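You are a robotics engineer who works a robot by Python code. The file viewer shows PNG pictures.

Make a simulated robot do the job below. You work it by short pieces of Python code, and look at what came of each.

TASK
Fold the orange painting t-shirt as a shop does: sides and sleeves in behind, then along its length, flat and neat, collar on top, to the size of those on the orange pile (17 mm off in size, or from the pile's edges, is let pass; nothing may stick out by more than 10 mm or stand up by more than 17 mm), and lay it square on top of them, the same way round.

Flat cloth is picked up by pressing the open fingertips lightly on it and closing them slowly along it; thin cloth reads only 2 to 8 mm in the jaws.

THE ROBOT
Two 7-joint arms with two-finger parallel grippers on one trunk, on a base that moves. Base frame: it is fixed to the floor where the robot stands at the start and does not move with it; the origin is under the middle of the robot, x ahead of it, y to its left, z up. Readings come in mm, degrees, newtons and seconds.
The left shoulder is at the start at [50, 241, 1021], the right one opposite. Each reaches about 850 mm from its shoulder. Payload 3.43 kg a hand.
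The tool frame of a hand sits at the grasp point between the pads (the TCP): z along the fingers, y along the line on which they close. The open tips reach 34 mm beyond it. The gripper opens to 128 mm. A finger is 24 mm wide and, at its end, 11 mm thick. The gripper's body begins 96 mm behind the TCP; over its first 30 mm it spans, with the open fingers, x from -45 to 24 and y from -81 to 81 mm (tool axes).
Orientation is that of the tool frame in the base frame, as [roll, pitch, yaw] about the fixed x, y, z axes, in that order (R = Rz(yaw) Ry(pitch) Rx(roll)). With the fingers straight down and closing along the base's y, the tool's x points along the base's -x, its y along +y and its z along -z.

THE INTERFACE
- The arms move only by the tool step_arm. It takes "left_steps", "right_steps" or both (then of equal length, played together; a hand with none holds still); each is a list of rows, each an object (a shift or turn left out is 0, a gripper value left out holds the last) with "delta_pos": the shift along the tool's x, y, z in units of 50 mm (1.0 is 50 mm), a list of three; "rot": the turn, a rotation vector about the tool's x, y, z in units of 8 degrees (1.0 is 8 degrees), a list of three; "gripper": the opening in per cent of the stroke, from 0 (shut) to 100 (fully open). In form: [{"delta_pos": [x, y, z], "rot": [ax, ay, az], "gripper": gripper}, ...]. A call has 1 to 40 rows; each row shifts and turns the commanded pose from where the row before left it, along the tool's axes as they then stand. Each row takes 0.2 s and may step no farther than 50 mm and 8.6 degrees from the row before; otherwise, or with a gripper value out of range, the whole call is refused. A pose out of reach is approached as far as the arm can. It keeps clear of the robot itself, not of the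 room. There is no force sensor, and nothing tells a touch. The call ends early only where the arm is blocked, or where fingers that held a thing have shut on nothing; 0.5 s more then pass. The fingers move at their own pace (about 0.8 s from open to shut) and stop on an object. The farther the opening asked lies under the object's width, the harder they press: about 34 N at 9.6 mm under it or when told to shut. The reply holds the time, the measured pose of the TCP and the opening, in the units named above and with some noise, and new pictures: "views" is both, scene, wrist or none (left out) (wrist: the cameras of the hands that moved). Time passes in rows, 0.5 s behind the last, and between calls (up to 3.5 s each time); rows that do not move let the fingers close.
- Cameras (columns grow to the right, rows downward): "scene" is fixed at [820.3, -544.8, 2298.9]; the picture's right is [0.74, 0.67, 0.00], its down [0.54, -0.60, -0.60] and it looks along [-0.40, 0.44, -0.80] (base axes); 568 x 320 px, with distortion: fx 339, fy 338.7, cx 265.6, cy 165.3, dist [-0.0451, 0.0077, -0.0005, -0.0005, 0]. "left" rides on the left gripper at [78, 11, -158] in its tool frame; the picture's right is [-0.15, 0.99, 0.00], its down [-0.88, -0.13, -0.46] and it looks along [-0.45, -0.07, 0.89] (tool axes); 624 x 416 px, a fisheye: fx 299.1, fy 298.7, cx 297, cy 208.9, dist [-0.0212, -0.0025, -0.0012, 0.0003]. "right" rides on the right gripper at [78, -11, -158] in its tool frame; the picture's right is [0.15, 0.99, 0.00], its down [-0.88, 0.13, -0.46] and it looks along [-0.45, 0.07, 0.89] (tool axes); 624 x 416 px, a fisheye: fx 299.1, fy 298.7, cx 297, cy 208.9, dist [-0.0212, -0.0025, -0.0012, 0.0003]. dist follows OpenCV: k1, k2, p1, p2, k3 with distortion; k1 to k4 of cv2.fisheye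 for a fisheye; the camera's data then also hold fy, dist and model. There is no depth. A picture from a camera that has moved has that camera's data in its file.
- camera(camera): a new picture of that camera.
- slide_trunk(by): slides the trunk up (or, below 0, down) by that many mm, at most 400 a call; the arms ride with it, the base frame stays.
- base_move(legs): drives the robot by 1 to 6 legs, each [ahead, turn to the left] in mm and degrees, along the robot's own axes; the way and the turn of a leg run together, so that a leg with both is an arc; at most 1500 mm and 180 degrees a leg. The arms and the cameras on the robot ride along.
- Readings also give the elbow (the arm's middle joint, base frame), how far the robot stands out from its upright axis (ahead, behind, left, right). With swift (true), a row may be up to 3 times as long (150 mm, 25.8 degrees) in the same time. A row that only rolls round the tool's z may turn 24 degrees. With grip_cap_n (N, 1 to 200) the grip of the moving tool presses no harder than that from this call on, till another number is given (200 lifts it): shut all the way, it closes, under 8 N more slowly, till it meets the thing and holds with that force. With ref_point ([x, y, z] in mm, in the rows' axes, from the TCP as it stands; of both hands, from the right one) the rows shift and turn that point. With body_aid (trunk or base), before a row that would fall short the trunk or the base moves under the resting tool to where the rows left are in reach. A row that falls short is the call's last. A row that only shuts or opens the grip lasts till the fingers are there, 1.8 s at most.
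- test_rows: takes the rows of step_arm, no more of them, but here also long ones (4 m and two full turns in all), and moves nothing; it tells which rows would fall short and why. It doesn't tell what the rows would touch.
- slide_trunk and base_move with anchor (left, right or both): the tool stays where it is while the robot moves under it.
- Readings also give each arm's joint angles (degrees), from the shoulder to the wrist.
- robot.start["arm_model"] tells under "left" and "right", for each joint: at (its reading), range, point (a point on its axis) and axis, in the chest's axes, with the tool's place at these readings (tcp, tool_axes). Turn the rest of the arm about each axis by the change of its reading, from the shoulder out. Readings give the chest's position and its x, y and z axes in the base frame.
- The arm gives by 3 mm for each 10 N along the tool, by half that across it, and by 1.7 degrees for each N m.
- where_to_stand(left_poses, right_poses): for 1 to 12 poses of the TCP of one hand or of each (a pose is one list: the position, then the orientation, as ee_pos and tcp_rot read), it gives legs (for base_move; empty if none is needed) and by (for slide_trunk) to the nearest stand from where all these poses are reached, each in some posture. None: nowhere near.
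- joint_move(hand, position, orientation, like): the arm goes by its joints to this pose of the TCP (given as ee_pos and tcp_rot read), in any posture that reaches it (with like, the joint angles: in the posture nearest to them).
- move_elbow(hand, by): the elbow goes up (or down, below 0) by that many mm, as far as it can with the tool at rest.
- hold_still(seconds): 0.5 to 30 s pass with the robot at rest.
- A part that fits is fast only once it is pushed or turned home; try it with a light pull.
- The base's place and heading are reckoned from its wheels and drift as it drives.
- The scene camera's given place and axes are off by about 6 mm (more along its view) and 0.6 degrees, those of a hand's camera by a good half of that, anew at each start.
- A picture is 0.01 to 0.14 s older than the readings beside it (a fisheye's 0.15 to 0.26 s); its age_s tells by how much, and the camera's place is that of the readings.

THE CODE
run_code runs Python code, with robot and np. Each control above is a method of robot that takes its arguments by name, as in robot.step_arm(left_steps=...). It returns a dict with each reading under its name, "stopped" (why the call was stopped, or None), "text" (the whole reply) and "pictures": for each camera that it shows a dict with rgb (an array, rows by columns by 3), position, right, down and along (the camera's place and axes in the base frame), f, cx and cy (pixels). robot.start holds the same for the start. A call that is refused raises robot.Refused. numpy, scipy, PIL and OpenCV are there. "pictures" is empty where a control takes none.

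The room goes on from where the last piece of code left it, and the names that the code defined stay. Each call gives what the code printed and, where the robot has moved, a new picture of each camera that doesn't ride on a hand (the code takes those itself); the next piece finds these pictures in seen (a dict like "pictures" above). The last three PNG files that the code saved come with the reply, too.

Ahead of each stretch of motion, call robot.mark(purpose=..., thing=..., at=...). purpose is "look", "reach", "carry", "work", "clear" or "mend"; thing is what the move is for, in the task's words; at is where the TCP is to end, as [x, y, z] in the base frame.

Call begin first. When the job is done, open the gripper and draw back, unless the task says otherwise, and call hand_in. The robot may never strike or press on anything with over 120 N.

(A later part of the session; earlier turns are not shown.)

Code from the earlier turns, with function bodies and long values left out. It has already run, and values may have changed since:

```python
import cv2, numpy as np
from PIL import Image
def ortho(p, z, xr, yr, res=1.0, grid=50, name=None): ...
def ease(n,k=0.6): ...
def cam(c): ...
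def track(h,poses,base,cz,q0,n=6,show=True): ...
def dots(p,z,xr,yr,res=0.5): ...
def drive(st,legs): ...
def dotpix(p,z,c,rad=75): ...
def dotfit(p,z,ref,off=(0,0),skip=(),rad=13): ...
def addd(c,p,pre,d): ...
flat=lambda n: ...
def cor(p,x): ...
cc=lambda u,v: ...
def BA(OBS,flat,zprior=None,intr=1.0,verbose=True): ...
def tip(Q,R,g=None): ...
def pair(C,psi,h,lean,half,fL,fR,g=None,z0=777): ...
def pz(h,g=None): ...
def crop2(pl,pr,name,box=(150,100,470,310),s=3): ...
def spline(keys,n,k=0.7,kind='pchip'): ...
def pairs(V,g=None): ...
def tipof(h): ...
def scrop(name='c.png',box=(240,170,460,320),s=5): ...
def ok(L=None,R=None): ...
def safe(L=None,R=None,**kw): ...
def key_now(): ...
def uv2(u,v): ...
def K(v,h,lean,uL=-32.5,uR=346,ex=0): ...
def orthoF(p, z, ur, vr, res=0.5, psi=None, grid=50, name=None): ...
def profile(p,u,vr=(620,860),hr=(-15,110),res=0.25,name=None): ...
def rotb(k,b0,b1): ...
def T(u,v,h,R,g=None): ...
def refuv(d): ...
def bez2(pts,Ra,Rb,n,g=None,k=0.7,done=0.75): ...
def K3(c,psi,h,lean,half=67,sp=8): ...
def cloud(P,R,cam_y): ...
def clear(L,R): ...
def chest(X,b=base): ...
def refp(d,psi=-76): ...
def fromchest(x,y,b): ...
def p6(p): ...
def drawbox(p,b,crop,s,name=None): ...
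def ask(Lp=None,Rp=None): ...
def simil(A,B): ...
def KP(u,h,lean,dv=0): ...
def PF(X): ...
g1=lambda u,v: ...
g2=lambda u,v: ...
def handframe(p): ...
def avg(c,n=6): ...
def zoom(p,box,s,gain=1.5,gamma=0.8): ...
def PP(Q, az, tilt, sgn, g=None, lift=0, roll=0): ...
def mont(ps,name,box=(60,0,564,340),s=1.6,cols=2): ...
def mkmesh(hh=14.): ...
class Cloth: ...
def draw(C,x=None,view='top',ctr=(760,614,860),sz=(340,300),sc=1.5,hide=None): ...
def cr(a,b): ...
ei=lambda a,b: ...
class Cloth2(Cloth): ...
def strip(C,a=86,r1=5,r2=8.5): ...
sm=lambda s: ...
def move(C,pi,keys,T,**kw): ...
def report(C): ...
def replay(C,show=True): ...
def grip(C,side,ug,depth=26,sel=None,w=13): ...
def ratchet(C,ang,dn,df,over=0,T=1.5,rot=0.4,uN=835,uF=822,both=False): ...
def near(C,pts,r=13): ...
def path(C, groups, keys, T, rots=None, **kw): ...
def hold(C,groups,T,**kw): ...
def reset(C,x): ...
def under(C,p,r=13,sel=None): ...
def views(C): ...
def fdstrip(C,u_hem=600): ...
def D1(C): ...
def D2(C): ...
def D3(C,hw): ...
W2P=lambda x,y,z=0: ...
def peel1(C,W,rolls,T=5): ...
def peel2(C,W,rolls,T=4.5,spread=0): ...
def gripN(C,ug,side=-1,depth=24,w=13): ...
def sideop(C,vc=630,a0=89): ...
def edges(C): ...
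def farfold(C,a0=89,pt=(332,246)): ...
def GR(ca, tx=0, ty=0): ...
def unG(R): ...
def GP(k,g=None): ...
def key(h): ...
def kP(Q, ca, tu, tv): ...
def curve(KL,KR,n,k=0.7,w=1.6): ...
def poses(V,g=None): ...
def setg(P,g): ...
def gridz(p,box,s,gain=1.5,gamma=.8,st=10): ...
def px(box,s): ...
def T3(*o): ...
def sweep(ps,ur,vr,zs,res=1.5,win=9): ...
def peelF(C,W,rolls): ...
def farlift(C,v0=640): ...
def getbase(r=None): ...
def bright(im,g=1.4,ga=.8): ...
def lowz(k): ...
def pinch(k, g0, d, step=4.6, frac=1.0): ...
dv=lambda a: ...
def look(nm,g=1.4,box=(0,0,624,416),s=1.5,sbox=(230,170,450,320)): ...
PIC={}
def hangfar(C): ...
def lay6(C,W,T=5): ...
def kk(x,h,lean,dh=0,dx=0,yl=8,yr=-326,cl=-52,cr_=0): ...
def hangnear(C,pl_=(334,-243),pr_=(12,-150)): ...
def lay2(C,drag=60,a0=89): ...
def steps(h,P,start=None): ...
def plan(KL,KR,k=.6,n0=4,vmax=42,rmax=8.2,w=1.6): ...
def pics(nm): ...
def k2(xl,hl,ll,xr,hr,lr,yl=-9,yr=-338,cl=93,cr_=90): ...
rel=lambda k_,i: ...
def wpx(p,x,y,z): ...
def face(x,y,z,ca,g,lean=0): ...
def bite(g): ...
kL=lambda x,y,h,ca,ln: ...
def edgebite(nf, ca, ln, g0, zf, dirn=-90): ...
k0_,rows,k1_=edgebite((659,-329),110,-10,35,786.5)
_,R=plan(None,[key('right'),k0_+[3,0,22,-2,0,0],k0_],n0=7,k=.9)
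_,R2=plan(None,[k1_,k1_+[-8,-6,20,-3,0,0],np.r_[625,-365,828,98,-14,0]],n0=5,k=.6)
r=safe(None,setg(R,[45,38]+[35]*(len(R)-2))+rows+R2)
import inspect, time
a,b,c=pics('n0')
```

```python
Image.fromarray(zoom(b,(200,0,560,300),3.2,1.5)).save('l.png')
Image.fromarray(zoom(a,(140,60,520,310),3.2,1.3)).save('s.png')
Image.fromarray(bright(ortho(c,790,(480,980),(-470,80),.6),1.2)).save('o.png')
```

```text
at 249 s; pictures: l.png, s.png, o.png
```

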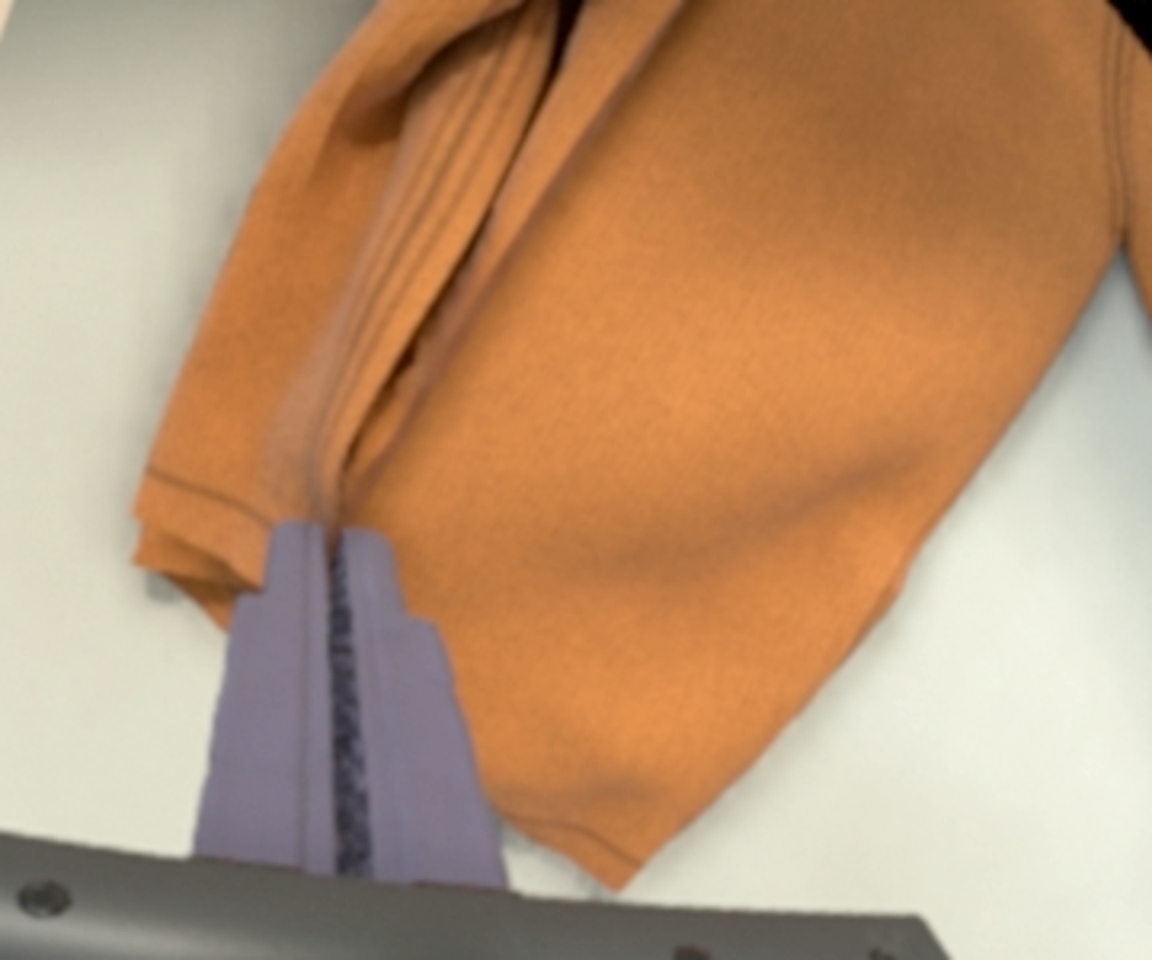

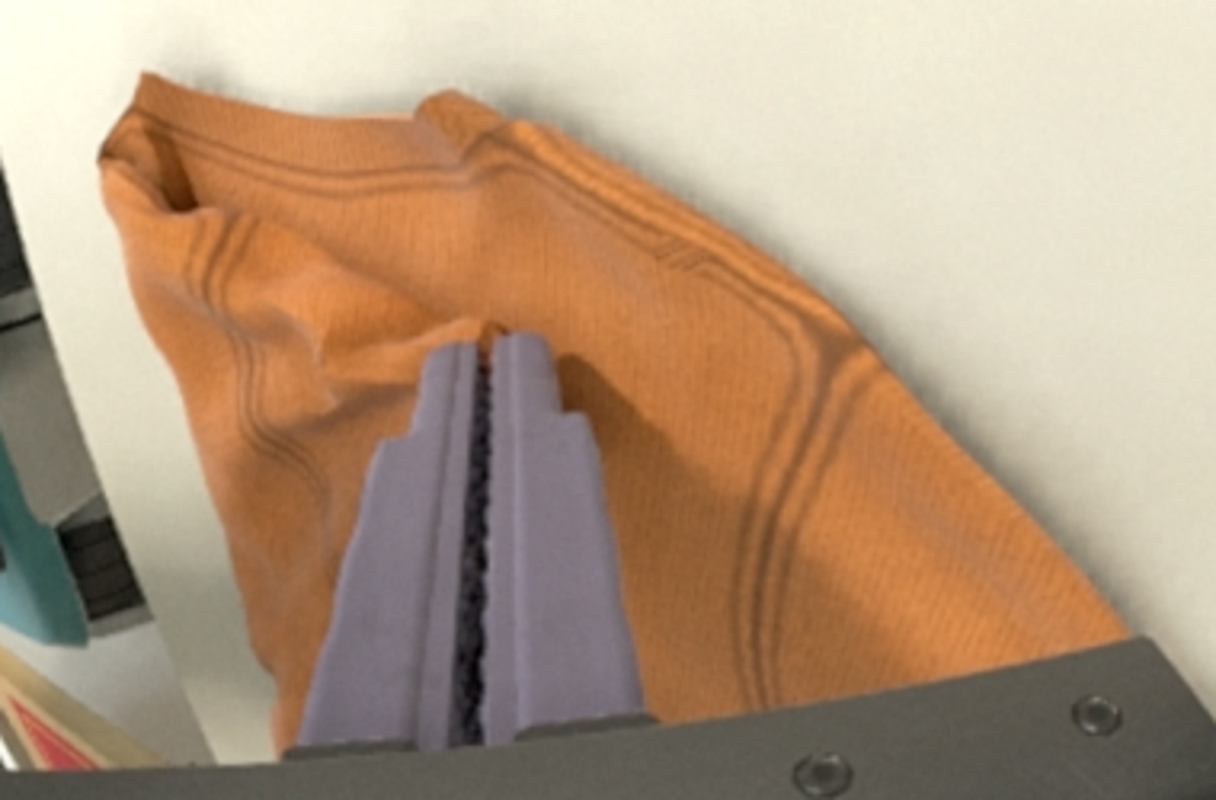

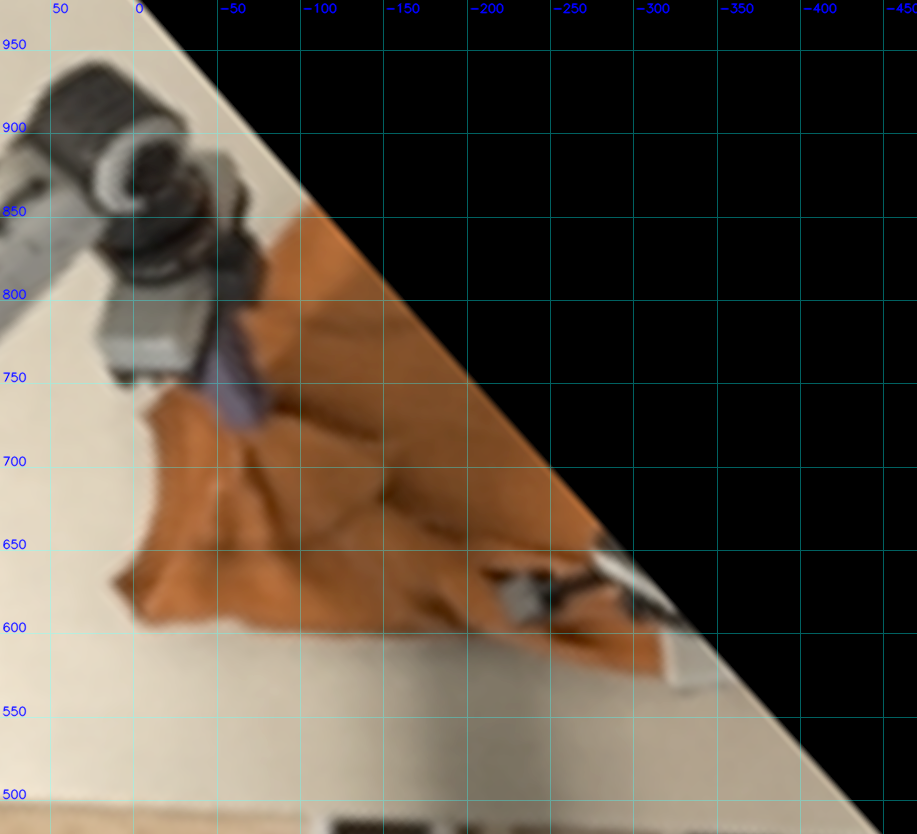

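```python
import linecache
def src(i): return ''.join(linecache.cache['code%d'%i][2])
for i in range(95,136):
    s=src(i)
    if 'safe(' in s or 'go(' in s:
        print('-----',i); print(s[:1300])
```

```text
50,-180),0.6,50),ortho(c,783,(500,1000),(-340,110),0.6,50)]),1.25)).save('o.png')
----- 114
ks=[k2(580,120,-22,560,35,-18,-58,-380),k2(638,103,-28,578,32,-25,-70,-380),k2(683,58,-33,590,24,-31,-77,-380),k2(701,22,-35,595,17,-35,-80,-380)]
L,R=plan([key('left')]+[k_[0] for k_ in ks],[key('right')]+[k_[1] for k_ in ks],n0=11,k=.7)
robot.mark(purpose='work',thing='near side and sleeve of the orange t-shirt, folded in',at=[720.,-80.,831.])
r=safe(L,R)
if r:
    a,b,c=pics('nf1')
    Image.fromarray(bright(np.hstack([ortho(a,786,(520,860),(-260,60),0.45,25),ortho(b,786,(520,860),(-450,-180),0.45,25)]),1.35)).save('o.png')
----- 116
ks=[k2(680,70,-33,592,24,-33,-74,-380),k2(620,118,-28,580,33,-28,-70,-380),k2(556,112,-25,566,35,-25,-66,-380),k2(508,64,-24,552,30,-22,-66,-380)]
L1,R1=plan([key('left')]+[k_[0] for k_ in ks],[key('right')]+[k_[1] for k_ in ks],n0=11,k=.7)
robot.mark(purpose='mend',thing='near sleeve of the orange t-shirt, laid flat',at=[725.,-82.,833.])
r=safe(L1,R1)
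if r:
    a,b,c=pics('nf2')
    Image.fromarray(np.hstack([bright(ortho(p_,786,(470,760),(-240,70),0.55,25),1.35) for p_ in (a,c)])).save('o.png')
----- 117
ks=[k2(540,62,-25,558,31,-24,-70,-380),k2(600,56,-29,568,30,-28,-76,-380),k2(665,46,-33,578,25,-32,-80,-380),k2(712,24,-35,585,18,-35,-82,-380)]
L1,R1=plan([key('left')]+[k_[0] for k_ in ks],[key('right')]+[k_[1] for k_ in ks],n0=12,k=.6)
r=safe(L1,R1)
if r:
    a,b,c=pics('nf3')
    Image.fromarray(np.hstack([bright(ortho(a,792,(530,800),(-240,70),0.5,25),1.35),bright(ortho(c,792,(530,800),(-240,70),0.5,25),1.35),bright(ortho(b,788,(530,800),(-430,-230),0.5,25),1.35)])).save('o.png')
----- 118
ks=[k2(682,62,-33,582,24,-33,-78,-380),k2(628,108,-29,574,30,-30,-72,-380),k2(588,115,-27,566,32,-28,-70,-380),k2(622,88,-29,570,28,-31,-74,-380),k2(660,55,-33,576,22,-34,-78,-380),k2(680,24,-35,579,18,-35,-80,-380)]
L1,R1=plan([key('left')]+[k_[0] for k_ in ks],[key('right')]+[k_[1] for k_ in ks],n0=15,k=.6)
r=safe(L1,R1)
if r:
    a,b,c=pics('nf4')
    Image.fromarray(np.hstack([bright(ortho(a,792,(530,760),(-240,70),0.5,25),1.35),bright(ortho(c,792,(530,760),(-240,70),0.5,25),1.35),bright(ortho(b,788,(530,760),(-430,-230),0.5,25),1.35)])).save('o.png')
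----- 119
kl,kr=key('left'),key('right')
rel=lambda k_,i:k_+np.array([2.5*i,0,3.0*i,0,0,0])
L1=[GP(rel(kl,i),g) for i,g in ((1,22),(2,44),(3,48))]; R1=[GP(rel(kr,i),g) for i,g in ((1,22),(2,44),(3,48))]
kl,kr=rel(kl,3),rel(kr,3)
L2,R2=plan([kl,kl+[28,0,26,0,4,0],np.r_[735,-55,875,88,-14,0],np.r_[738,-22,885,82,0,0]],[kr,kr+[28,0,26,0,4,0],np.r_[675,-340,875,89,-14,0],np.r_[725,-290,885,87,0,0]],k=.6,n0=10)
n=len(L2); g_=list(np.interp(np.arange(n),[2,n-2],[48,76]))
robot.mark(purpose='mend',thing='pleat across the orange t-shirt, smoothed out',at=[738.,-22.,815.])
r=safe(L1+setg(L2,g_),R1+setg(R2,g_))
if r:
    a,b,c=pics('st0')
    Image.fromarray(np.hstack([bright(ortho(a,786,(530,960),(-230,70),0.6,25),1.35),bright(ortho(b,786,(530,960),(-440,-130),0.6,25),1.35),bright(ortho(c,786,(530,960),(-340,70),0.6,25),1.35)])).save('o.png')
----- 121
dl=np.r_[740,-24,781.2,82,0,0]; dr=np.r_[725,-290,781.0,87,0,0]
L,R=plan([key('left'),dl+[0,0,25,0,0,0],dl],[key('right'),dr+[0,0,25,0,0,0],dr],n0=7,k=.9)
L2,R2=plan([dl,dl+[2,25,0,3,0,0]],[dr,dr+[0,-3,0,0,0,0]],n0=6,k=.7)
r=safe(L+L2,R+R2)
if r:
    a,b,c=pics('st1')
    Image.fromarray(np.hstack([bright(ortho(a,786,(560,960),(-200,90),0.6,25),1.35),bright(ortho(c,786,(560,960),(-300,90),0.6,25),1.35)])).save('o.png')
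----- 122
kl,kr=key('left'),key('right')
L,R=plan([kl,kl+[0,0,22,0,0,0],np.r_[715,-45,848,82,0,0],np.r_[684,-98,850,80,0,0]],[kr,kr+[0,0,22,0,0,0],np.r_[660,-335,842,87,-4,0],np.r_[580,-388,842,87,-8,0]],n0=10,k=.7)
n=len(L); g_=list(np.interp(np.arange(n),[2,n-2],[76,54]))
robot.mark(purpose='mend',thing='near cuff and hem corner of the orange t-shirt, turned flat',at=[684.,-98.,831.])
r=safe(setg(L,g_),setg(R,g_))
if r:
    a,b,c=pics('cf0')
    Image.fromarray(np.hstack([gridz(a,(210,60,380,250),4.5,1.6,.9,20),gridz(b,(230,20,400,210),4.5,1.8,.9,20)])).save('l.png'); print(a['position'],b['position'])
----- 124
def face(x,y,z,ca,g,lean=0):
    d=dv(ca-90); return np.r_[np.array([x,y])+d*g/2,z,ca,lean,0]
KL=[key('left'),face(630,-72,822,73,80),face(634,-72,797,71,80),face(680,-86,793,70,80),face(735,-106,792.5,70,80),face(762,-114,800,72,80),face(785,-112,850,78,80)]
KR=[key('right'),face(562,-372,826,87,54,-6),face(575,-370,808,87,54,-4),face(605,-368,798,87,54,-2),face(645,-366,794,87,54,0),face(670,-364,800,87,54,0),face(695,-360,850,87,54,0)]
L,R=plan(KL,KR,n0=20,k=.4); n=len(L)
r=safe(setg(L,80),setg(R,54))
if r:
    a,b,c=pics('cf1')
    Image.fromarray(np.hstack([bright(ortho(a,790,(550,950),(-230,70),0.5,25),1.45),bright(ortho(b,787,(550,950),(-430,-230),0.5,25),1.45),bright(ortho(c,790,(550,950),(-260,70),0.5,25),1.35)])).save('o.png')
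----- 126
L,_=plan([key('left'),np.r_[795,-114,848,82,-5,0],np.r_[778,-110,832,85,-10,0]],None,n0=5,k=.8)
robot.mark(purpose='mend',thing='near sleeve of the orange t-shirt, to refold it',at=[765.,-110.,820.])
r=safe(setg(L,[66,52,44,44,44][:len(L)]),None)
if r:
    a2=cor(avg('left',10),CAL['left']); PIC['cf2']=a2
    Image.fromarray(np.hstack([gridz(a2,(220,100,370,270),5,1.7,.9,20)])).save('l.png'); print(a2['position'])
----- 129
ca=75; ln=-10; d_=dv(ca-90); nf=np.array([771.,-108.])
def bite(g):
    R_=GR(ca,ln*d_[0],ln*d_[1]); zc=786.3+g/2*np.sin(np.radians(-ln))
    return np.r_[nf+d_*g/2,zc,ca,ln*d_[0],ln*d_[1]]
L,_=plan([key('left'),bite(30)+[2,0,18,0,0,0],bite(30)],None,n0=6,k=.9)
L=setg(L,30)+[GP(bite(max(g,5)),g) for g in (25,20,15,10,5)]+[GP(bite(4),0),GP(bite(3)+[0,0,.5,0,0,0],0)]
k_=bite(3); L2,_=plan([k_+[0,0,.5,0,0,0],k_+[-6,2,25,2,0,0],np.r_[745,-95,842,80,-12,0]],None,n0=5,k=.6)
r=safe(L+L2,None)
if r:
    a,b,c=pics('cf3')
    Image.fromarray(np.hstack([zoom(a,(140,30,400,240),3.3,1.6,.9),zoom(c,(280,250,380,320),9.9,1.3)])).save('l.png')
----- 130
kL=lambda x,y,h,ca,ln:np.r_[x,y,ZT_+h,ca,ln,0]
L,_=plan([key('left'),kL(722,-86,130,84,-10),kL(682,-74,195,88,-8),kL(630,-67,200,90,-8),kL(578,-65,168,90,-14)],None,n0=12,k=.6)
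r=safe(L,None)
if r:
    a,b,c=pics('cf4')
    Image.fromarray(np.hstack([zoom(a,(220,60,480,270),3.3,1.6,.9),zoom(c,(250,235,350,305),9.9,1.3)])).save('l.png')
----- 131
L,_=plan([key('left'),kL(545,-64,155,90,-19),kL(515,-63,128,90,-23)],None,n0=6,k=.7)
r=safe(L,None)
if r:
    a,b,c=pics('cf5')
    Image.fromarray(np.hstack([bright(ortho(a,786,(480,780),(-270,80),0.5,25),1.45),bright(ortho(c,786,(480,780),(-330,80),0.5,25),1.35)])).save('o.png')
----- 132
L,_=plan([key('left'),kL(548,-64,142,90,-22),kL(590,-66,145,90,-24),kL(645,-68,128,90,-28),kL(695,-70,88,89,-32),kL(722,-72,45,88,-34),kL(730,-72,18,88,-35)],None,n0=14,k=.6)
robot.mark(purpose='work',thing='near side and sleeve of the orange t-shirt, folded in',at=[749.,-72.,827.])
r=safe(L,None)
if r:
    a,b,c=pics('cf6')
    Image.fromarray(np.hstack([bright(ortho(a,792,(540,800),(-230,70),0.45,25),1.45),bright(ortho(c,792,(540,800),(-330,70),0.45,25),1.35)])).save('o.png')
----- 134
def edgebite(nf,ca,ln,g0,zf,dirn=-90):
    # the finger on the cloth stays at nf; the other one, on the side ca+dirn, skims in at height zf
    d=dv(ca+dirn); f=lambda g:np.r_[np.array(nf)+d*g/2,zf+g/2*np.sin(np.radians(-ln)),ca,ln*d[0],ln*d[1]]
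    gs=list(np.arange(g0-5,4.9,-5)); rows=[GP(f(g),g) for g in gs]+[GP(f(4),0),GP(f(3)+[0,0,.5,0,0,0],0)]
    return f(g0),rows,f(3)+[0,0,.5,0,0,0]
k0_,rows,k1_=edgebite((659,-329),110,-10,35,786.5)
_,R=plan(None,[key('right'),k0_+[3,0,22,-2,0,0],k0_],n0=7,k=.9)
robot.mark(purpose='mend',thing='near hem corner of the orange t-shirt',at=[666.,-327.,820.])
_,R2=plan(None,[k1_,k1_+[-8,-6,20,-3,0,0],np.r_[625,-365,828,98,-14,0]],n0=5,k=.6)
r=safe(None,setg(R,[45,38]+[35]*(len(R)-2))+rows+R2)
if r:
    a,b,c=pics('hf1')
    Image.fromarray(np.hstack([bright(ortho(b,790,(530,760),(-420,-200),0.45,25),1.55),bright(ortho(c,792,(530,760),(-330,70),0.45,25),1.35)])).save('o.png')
at 249 s; pictures: none, as the robot has not moved
```

```python
def trip(nm,s=1.0):
    a,b,c=PIC[nm]
    im=np.hstack([zoom(a,(0,0,624,416),s,1.3),zoom(b,(0,0,624,416),s,1.3),cv2.resize(zoom(c,(230,150,460,320),2.5,1.1),(int(563*s),int(416*s)))]).copy()
    cv2.putText(im,nm,(10,25),0,.8,(255,255,255),2); return im
Image.fromarray(np.vstack([trip(n) for n in ['hang1','lay1','near1']])).save('l.png')
Image.fromarray(np.vstack([trip(n) for n in ['hang2','lay2','lay3']])).save('s.png')
Image.fromarray(np.vstack([trip(n) for n in ['nf1','nf2','nf3']])).save('o.png')
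```

```text
at 249 s; pictures: l.png, s.png, o.png
```

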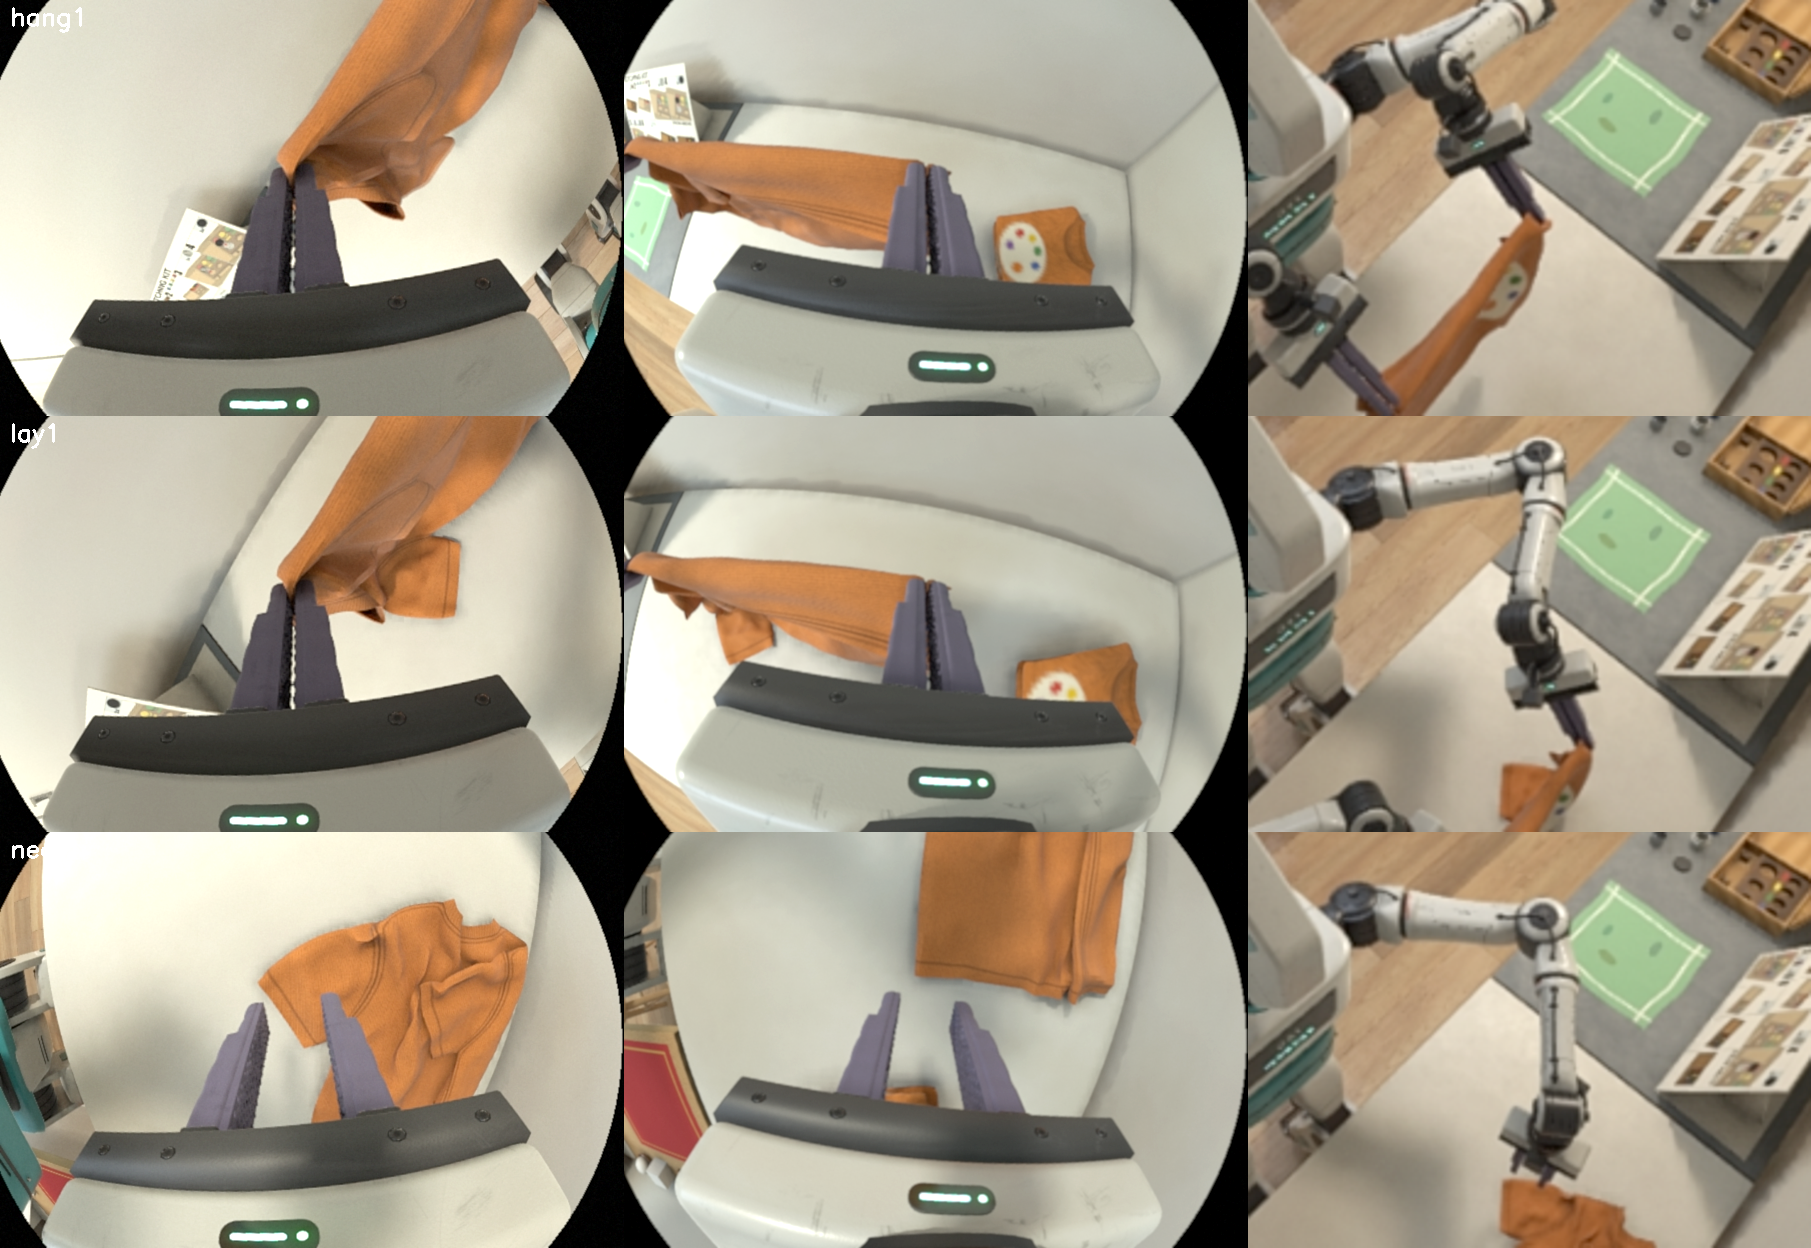

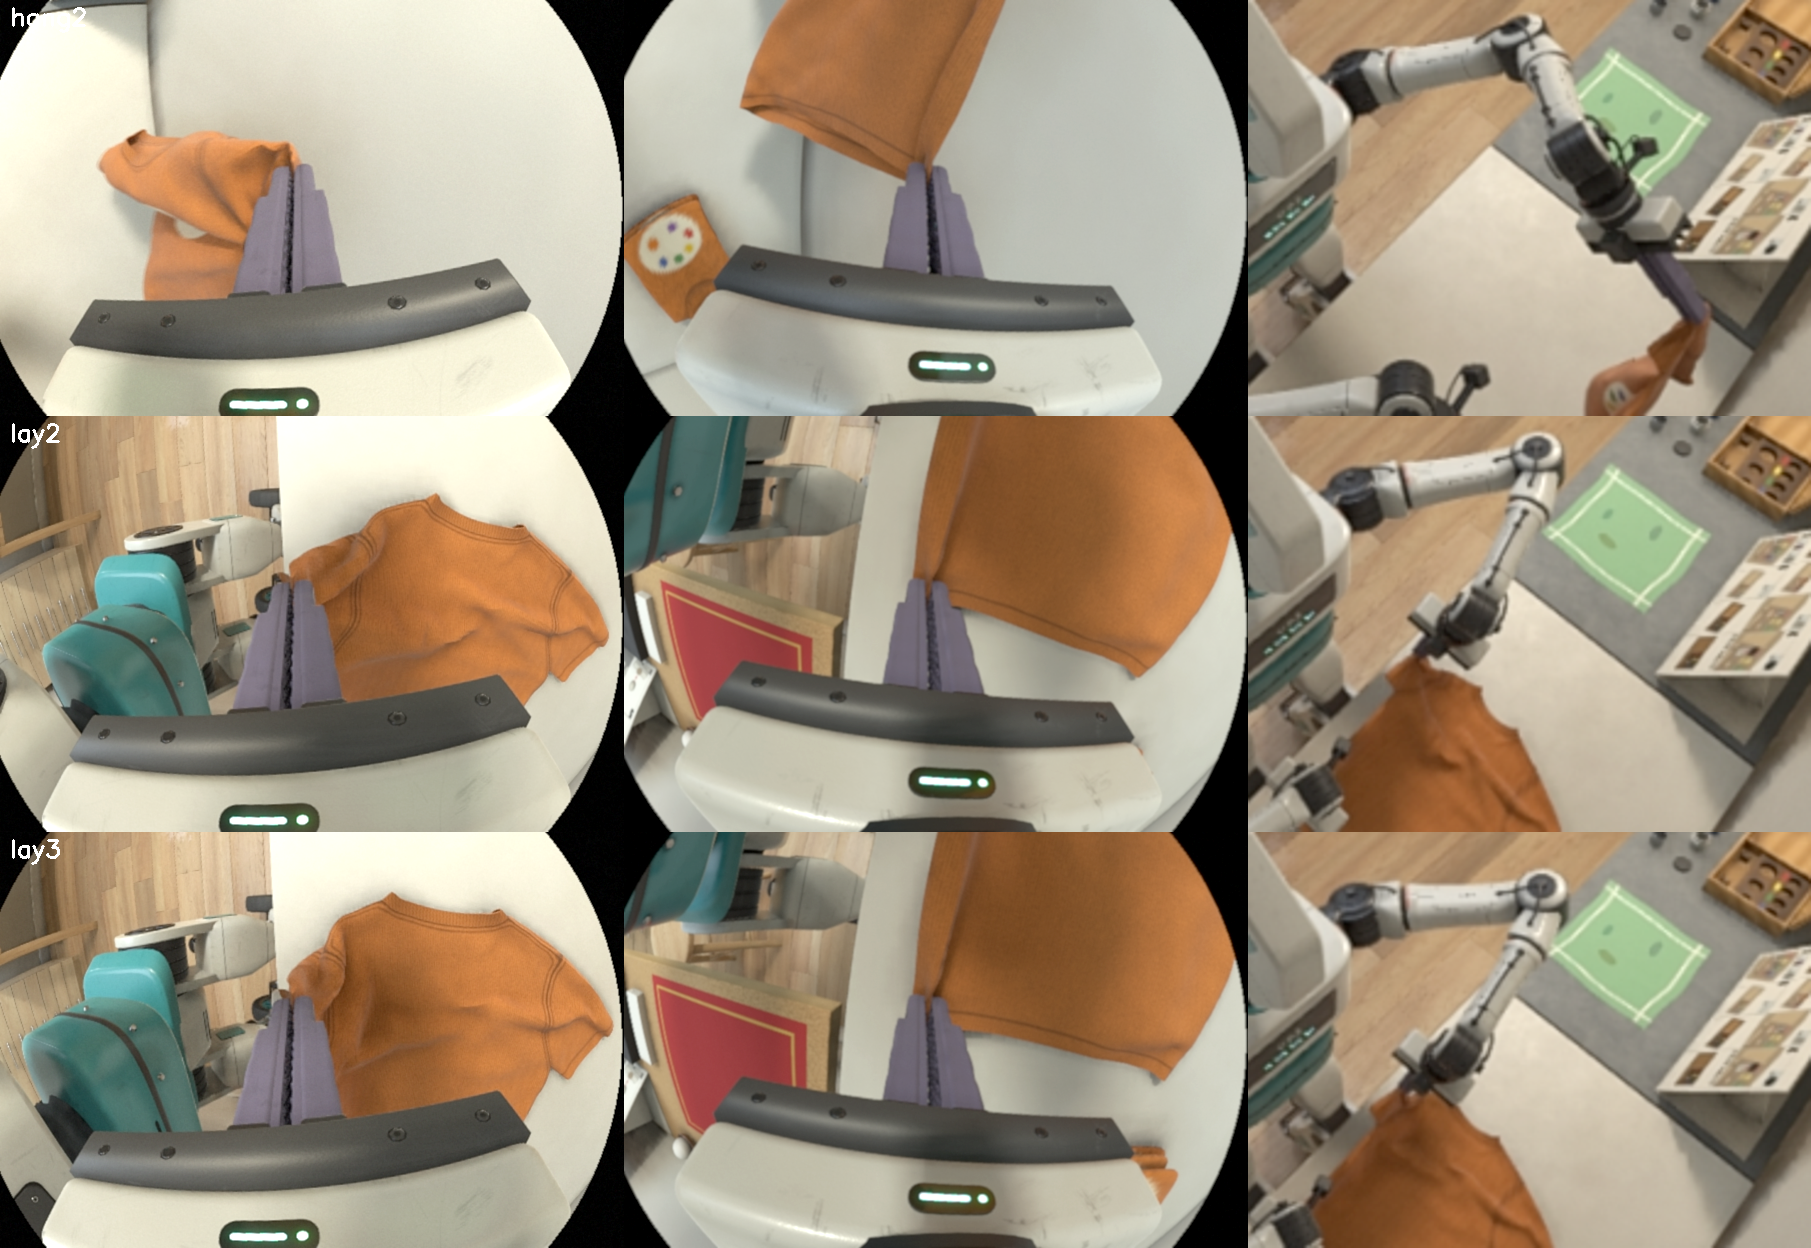

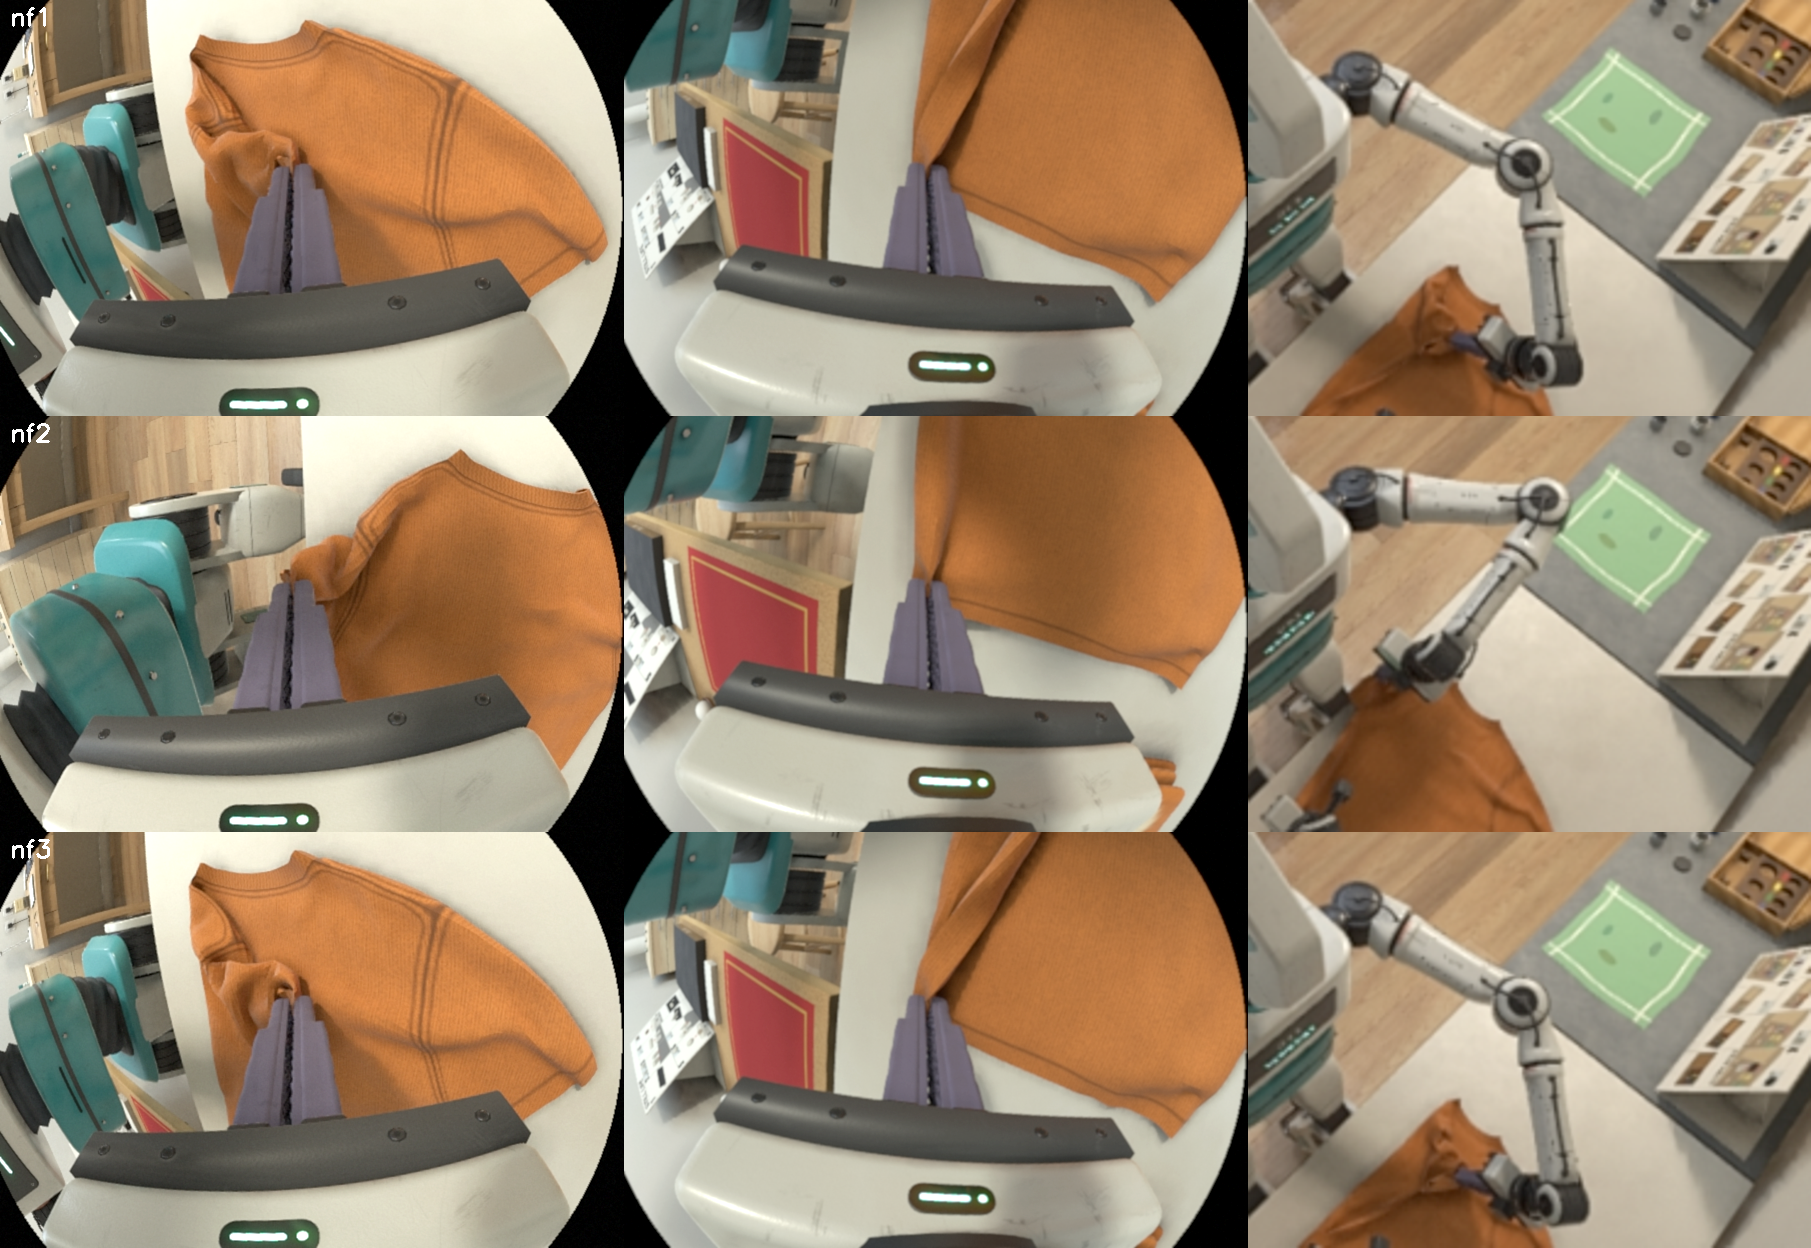

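```python
Image.fromarray(np.vstack([trip(n) for n in ['cf1','cf5','cf6']])).save('l.png')
a6,b6,c6=PIC['cf6']
Image.fromarray(np.hstack([bright(ortho(b6,786,(500,950),(-470,-100),.5),1.5),bright(ortho(b,786,(500,950),(-470,-100),.5),1.5)])).save('o.png')
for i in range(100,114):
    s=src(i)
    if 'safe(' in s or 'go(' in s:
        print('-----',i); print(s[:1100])
```

```text
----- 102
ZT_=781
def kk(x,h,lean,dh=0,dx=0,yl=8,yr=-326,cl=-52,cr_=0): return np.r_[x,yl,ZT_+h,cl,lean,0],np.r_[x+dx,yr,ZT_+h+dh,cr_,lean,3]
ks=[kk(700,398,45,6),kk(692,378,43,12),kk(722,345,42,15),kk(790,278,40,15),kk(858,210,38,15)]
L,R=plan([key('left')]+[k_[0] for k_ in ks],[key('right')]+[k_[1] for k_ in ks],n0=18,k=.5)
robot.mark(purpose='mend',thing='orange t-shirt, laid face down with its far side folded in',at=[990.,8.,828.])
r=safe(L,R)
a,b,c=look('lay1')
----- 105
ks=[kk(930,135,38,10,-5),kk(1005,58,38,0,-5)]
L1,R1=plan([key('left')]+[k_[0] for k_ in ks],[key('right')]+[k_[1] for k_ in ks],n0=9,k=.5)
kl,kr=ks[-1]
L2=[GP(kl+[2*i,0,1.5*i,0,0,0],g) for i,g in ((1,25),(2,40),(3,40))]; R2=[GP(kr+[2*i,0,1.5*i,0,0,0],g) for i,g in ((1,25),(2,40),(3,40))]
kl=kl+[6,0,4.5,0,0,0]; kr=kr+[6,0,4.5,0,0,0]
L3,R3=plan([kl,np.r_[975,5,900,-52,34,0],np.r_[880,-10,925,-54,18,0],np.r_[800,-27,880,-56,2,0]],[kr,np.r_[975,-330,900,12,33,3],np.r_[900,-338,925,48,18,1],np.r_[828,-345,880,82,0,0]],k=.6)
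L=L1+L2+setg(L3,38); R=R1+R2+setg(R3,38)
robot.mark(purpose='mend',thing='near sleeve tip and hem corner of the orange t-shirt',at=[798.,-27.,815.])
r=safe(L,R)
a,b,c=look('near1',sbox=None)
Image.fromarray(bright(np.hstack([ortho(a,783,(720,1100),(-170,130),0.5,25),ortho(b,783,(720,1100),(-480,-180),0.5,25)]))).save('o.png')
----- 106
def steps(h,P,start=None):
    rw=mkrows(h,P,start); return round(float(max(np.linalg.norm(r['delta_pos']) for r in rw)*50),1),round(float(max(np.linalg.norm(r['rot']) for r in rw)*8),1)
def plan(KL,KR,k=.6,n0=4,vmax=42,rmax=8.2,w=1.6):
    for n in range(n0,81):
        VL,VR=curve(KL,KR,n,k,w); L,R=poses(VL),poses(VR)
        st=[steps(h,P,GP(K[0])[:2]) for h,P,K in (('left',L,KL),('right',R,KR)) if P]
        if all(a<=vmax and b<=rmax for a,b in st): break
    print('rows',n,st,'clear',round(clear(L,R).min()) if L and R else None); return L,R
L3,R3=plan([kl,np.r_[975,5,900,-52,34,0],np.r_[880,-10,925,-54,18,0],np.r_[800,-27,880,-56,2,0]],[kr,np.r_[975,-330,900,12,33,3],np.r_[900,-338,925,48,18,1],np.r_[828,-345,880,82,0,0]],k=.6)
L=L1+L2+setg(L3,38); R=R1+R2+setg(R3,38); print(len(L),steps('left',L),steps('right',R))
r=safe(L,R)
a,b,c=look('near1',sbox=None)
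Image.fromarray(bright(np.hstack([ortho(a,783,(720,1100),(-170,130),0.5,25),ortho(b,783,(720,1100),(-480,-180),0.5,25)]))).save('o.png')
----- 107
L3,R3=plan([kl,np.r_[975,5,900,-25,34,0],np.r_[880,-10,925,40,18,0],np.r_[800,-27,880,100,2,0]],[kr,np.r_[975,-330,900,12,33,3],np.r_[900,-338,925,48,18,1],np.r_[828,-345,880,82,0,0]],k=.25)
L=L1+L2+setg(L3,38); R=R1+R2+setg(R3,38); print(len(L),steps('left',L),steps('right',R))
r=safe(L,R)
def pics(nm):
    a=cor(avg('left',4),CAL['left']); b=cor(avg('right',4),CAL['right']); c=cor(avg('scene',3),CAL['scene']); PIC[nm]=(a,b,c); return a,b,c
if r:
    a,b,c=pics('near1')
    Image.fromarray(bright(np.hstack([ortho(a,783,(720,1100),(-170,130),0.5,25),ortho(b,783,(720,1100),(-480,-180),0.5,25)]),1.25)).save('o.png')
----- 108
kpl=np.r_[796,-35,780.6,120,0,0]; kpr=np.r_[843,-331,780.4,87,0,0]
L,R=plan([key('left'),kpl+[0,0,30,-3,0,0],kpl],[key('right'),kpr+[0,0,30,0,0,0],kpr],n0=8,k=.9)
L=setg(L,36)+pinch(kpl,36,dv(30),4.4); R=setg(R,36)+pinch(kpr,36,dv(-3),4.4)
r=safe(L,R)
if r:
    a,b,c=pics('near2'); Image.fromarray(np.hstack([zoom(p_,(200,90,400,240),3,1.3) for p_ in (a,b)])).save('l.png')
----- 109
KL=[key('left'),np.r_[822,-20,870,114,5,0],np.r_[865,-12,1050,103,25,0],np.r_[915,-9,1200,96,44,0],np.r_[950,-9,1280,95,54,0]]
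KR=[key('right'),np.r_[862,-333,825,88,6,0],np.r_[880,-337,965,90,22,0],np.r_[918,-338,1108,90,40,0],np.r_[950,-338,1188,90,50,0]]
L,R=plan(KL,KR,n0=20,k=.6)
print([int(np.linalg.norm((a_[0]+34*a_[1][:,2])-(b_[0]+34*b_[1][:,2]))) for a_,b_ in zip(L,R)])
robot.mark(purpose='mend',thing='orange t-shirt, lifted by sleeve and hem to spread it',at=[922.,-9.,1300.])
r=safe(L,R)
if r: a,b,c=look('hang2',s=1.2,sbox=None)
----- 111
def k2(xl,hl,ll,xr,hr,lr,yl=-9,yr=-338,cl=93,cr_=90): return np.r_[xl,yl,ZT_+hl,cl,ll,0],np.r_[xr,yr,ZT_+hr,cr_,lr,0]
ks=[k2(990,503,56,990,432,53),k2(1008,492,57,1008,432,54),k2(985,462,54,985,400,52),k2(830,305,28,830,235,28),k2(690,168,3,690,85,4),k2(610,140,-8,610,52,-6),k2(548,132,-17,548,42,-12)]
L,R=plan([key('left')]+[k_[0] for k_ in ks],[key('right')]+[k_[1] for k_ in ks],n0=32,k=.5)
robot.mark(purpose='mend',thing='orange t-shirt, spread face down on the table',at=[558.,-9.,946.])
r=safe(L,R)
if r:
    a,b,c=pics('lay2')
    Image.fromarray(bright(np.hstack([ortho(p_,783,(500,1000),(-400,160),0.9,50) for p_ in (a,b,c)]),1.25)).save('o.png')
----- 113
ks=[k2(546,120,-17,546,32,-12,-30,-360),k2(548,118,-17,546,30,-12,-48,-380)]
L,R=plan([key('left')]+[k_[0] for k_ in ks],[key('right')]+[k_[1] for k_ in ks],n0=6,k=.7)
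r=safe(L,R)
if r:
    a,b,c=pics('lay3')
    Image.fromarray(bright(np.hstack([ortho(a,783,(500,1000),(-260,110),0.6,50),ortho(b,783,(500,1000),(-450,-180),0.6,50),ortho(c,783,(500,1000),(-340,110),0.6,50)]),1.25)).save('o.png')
at 249 s; pictures: l.png, o.png
```

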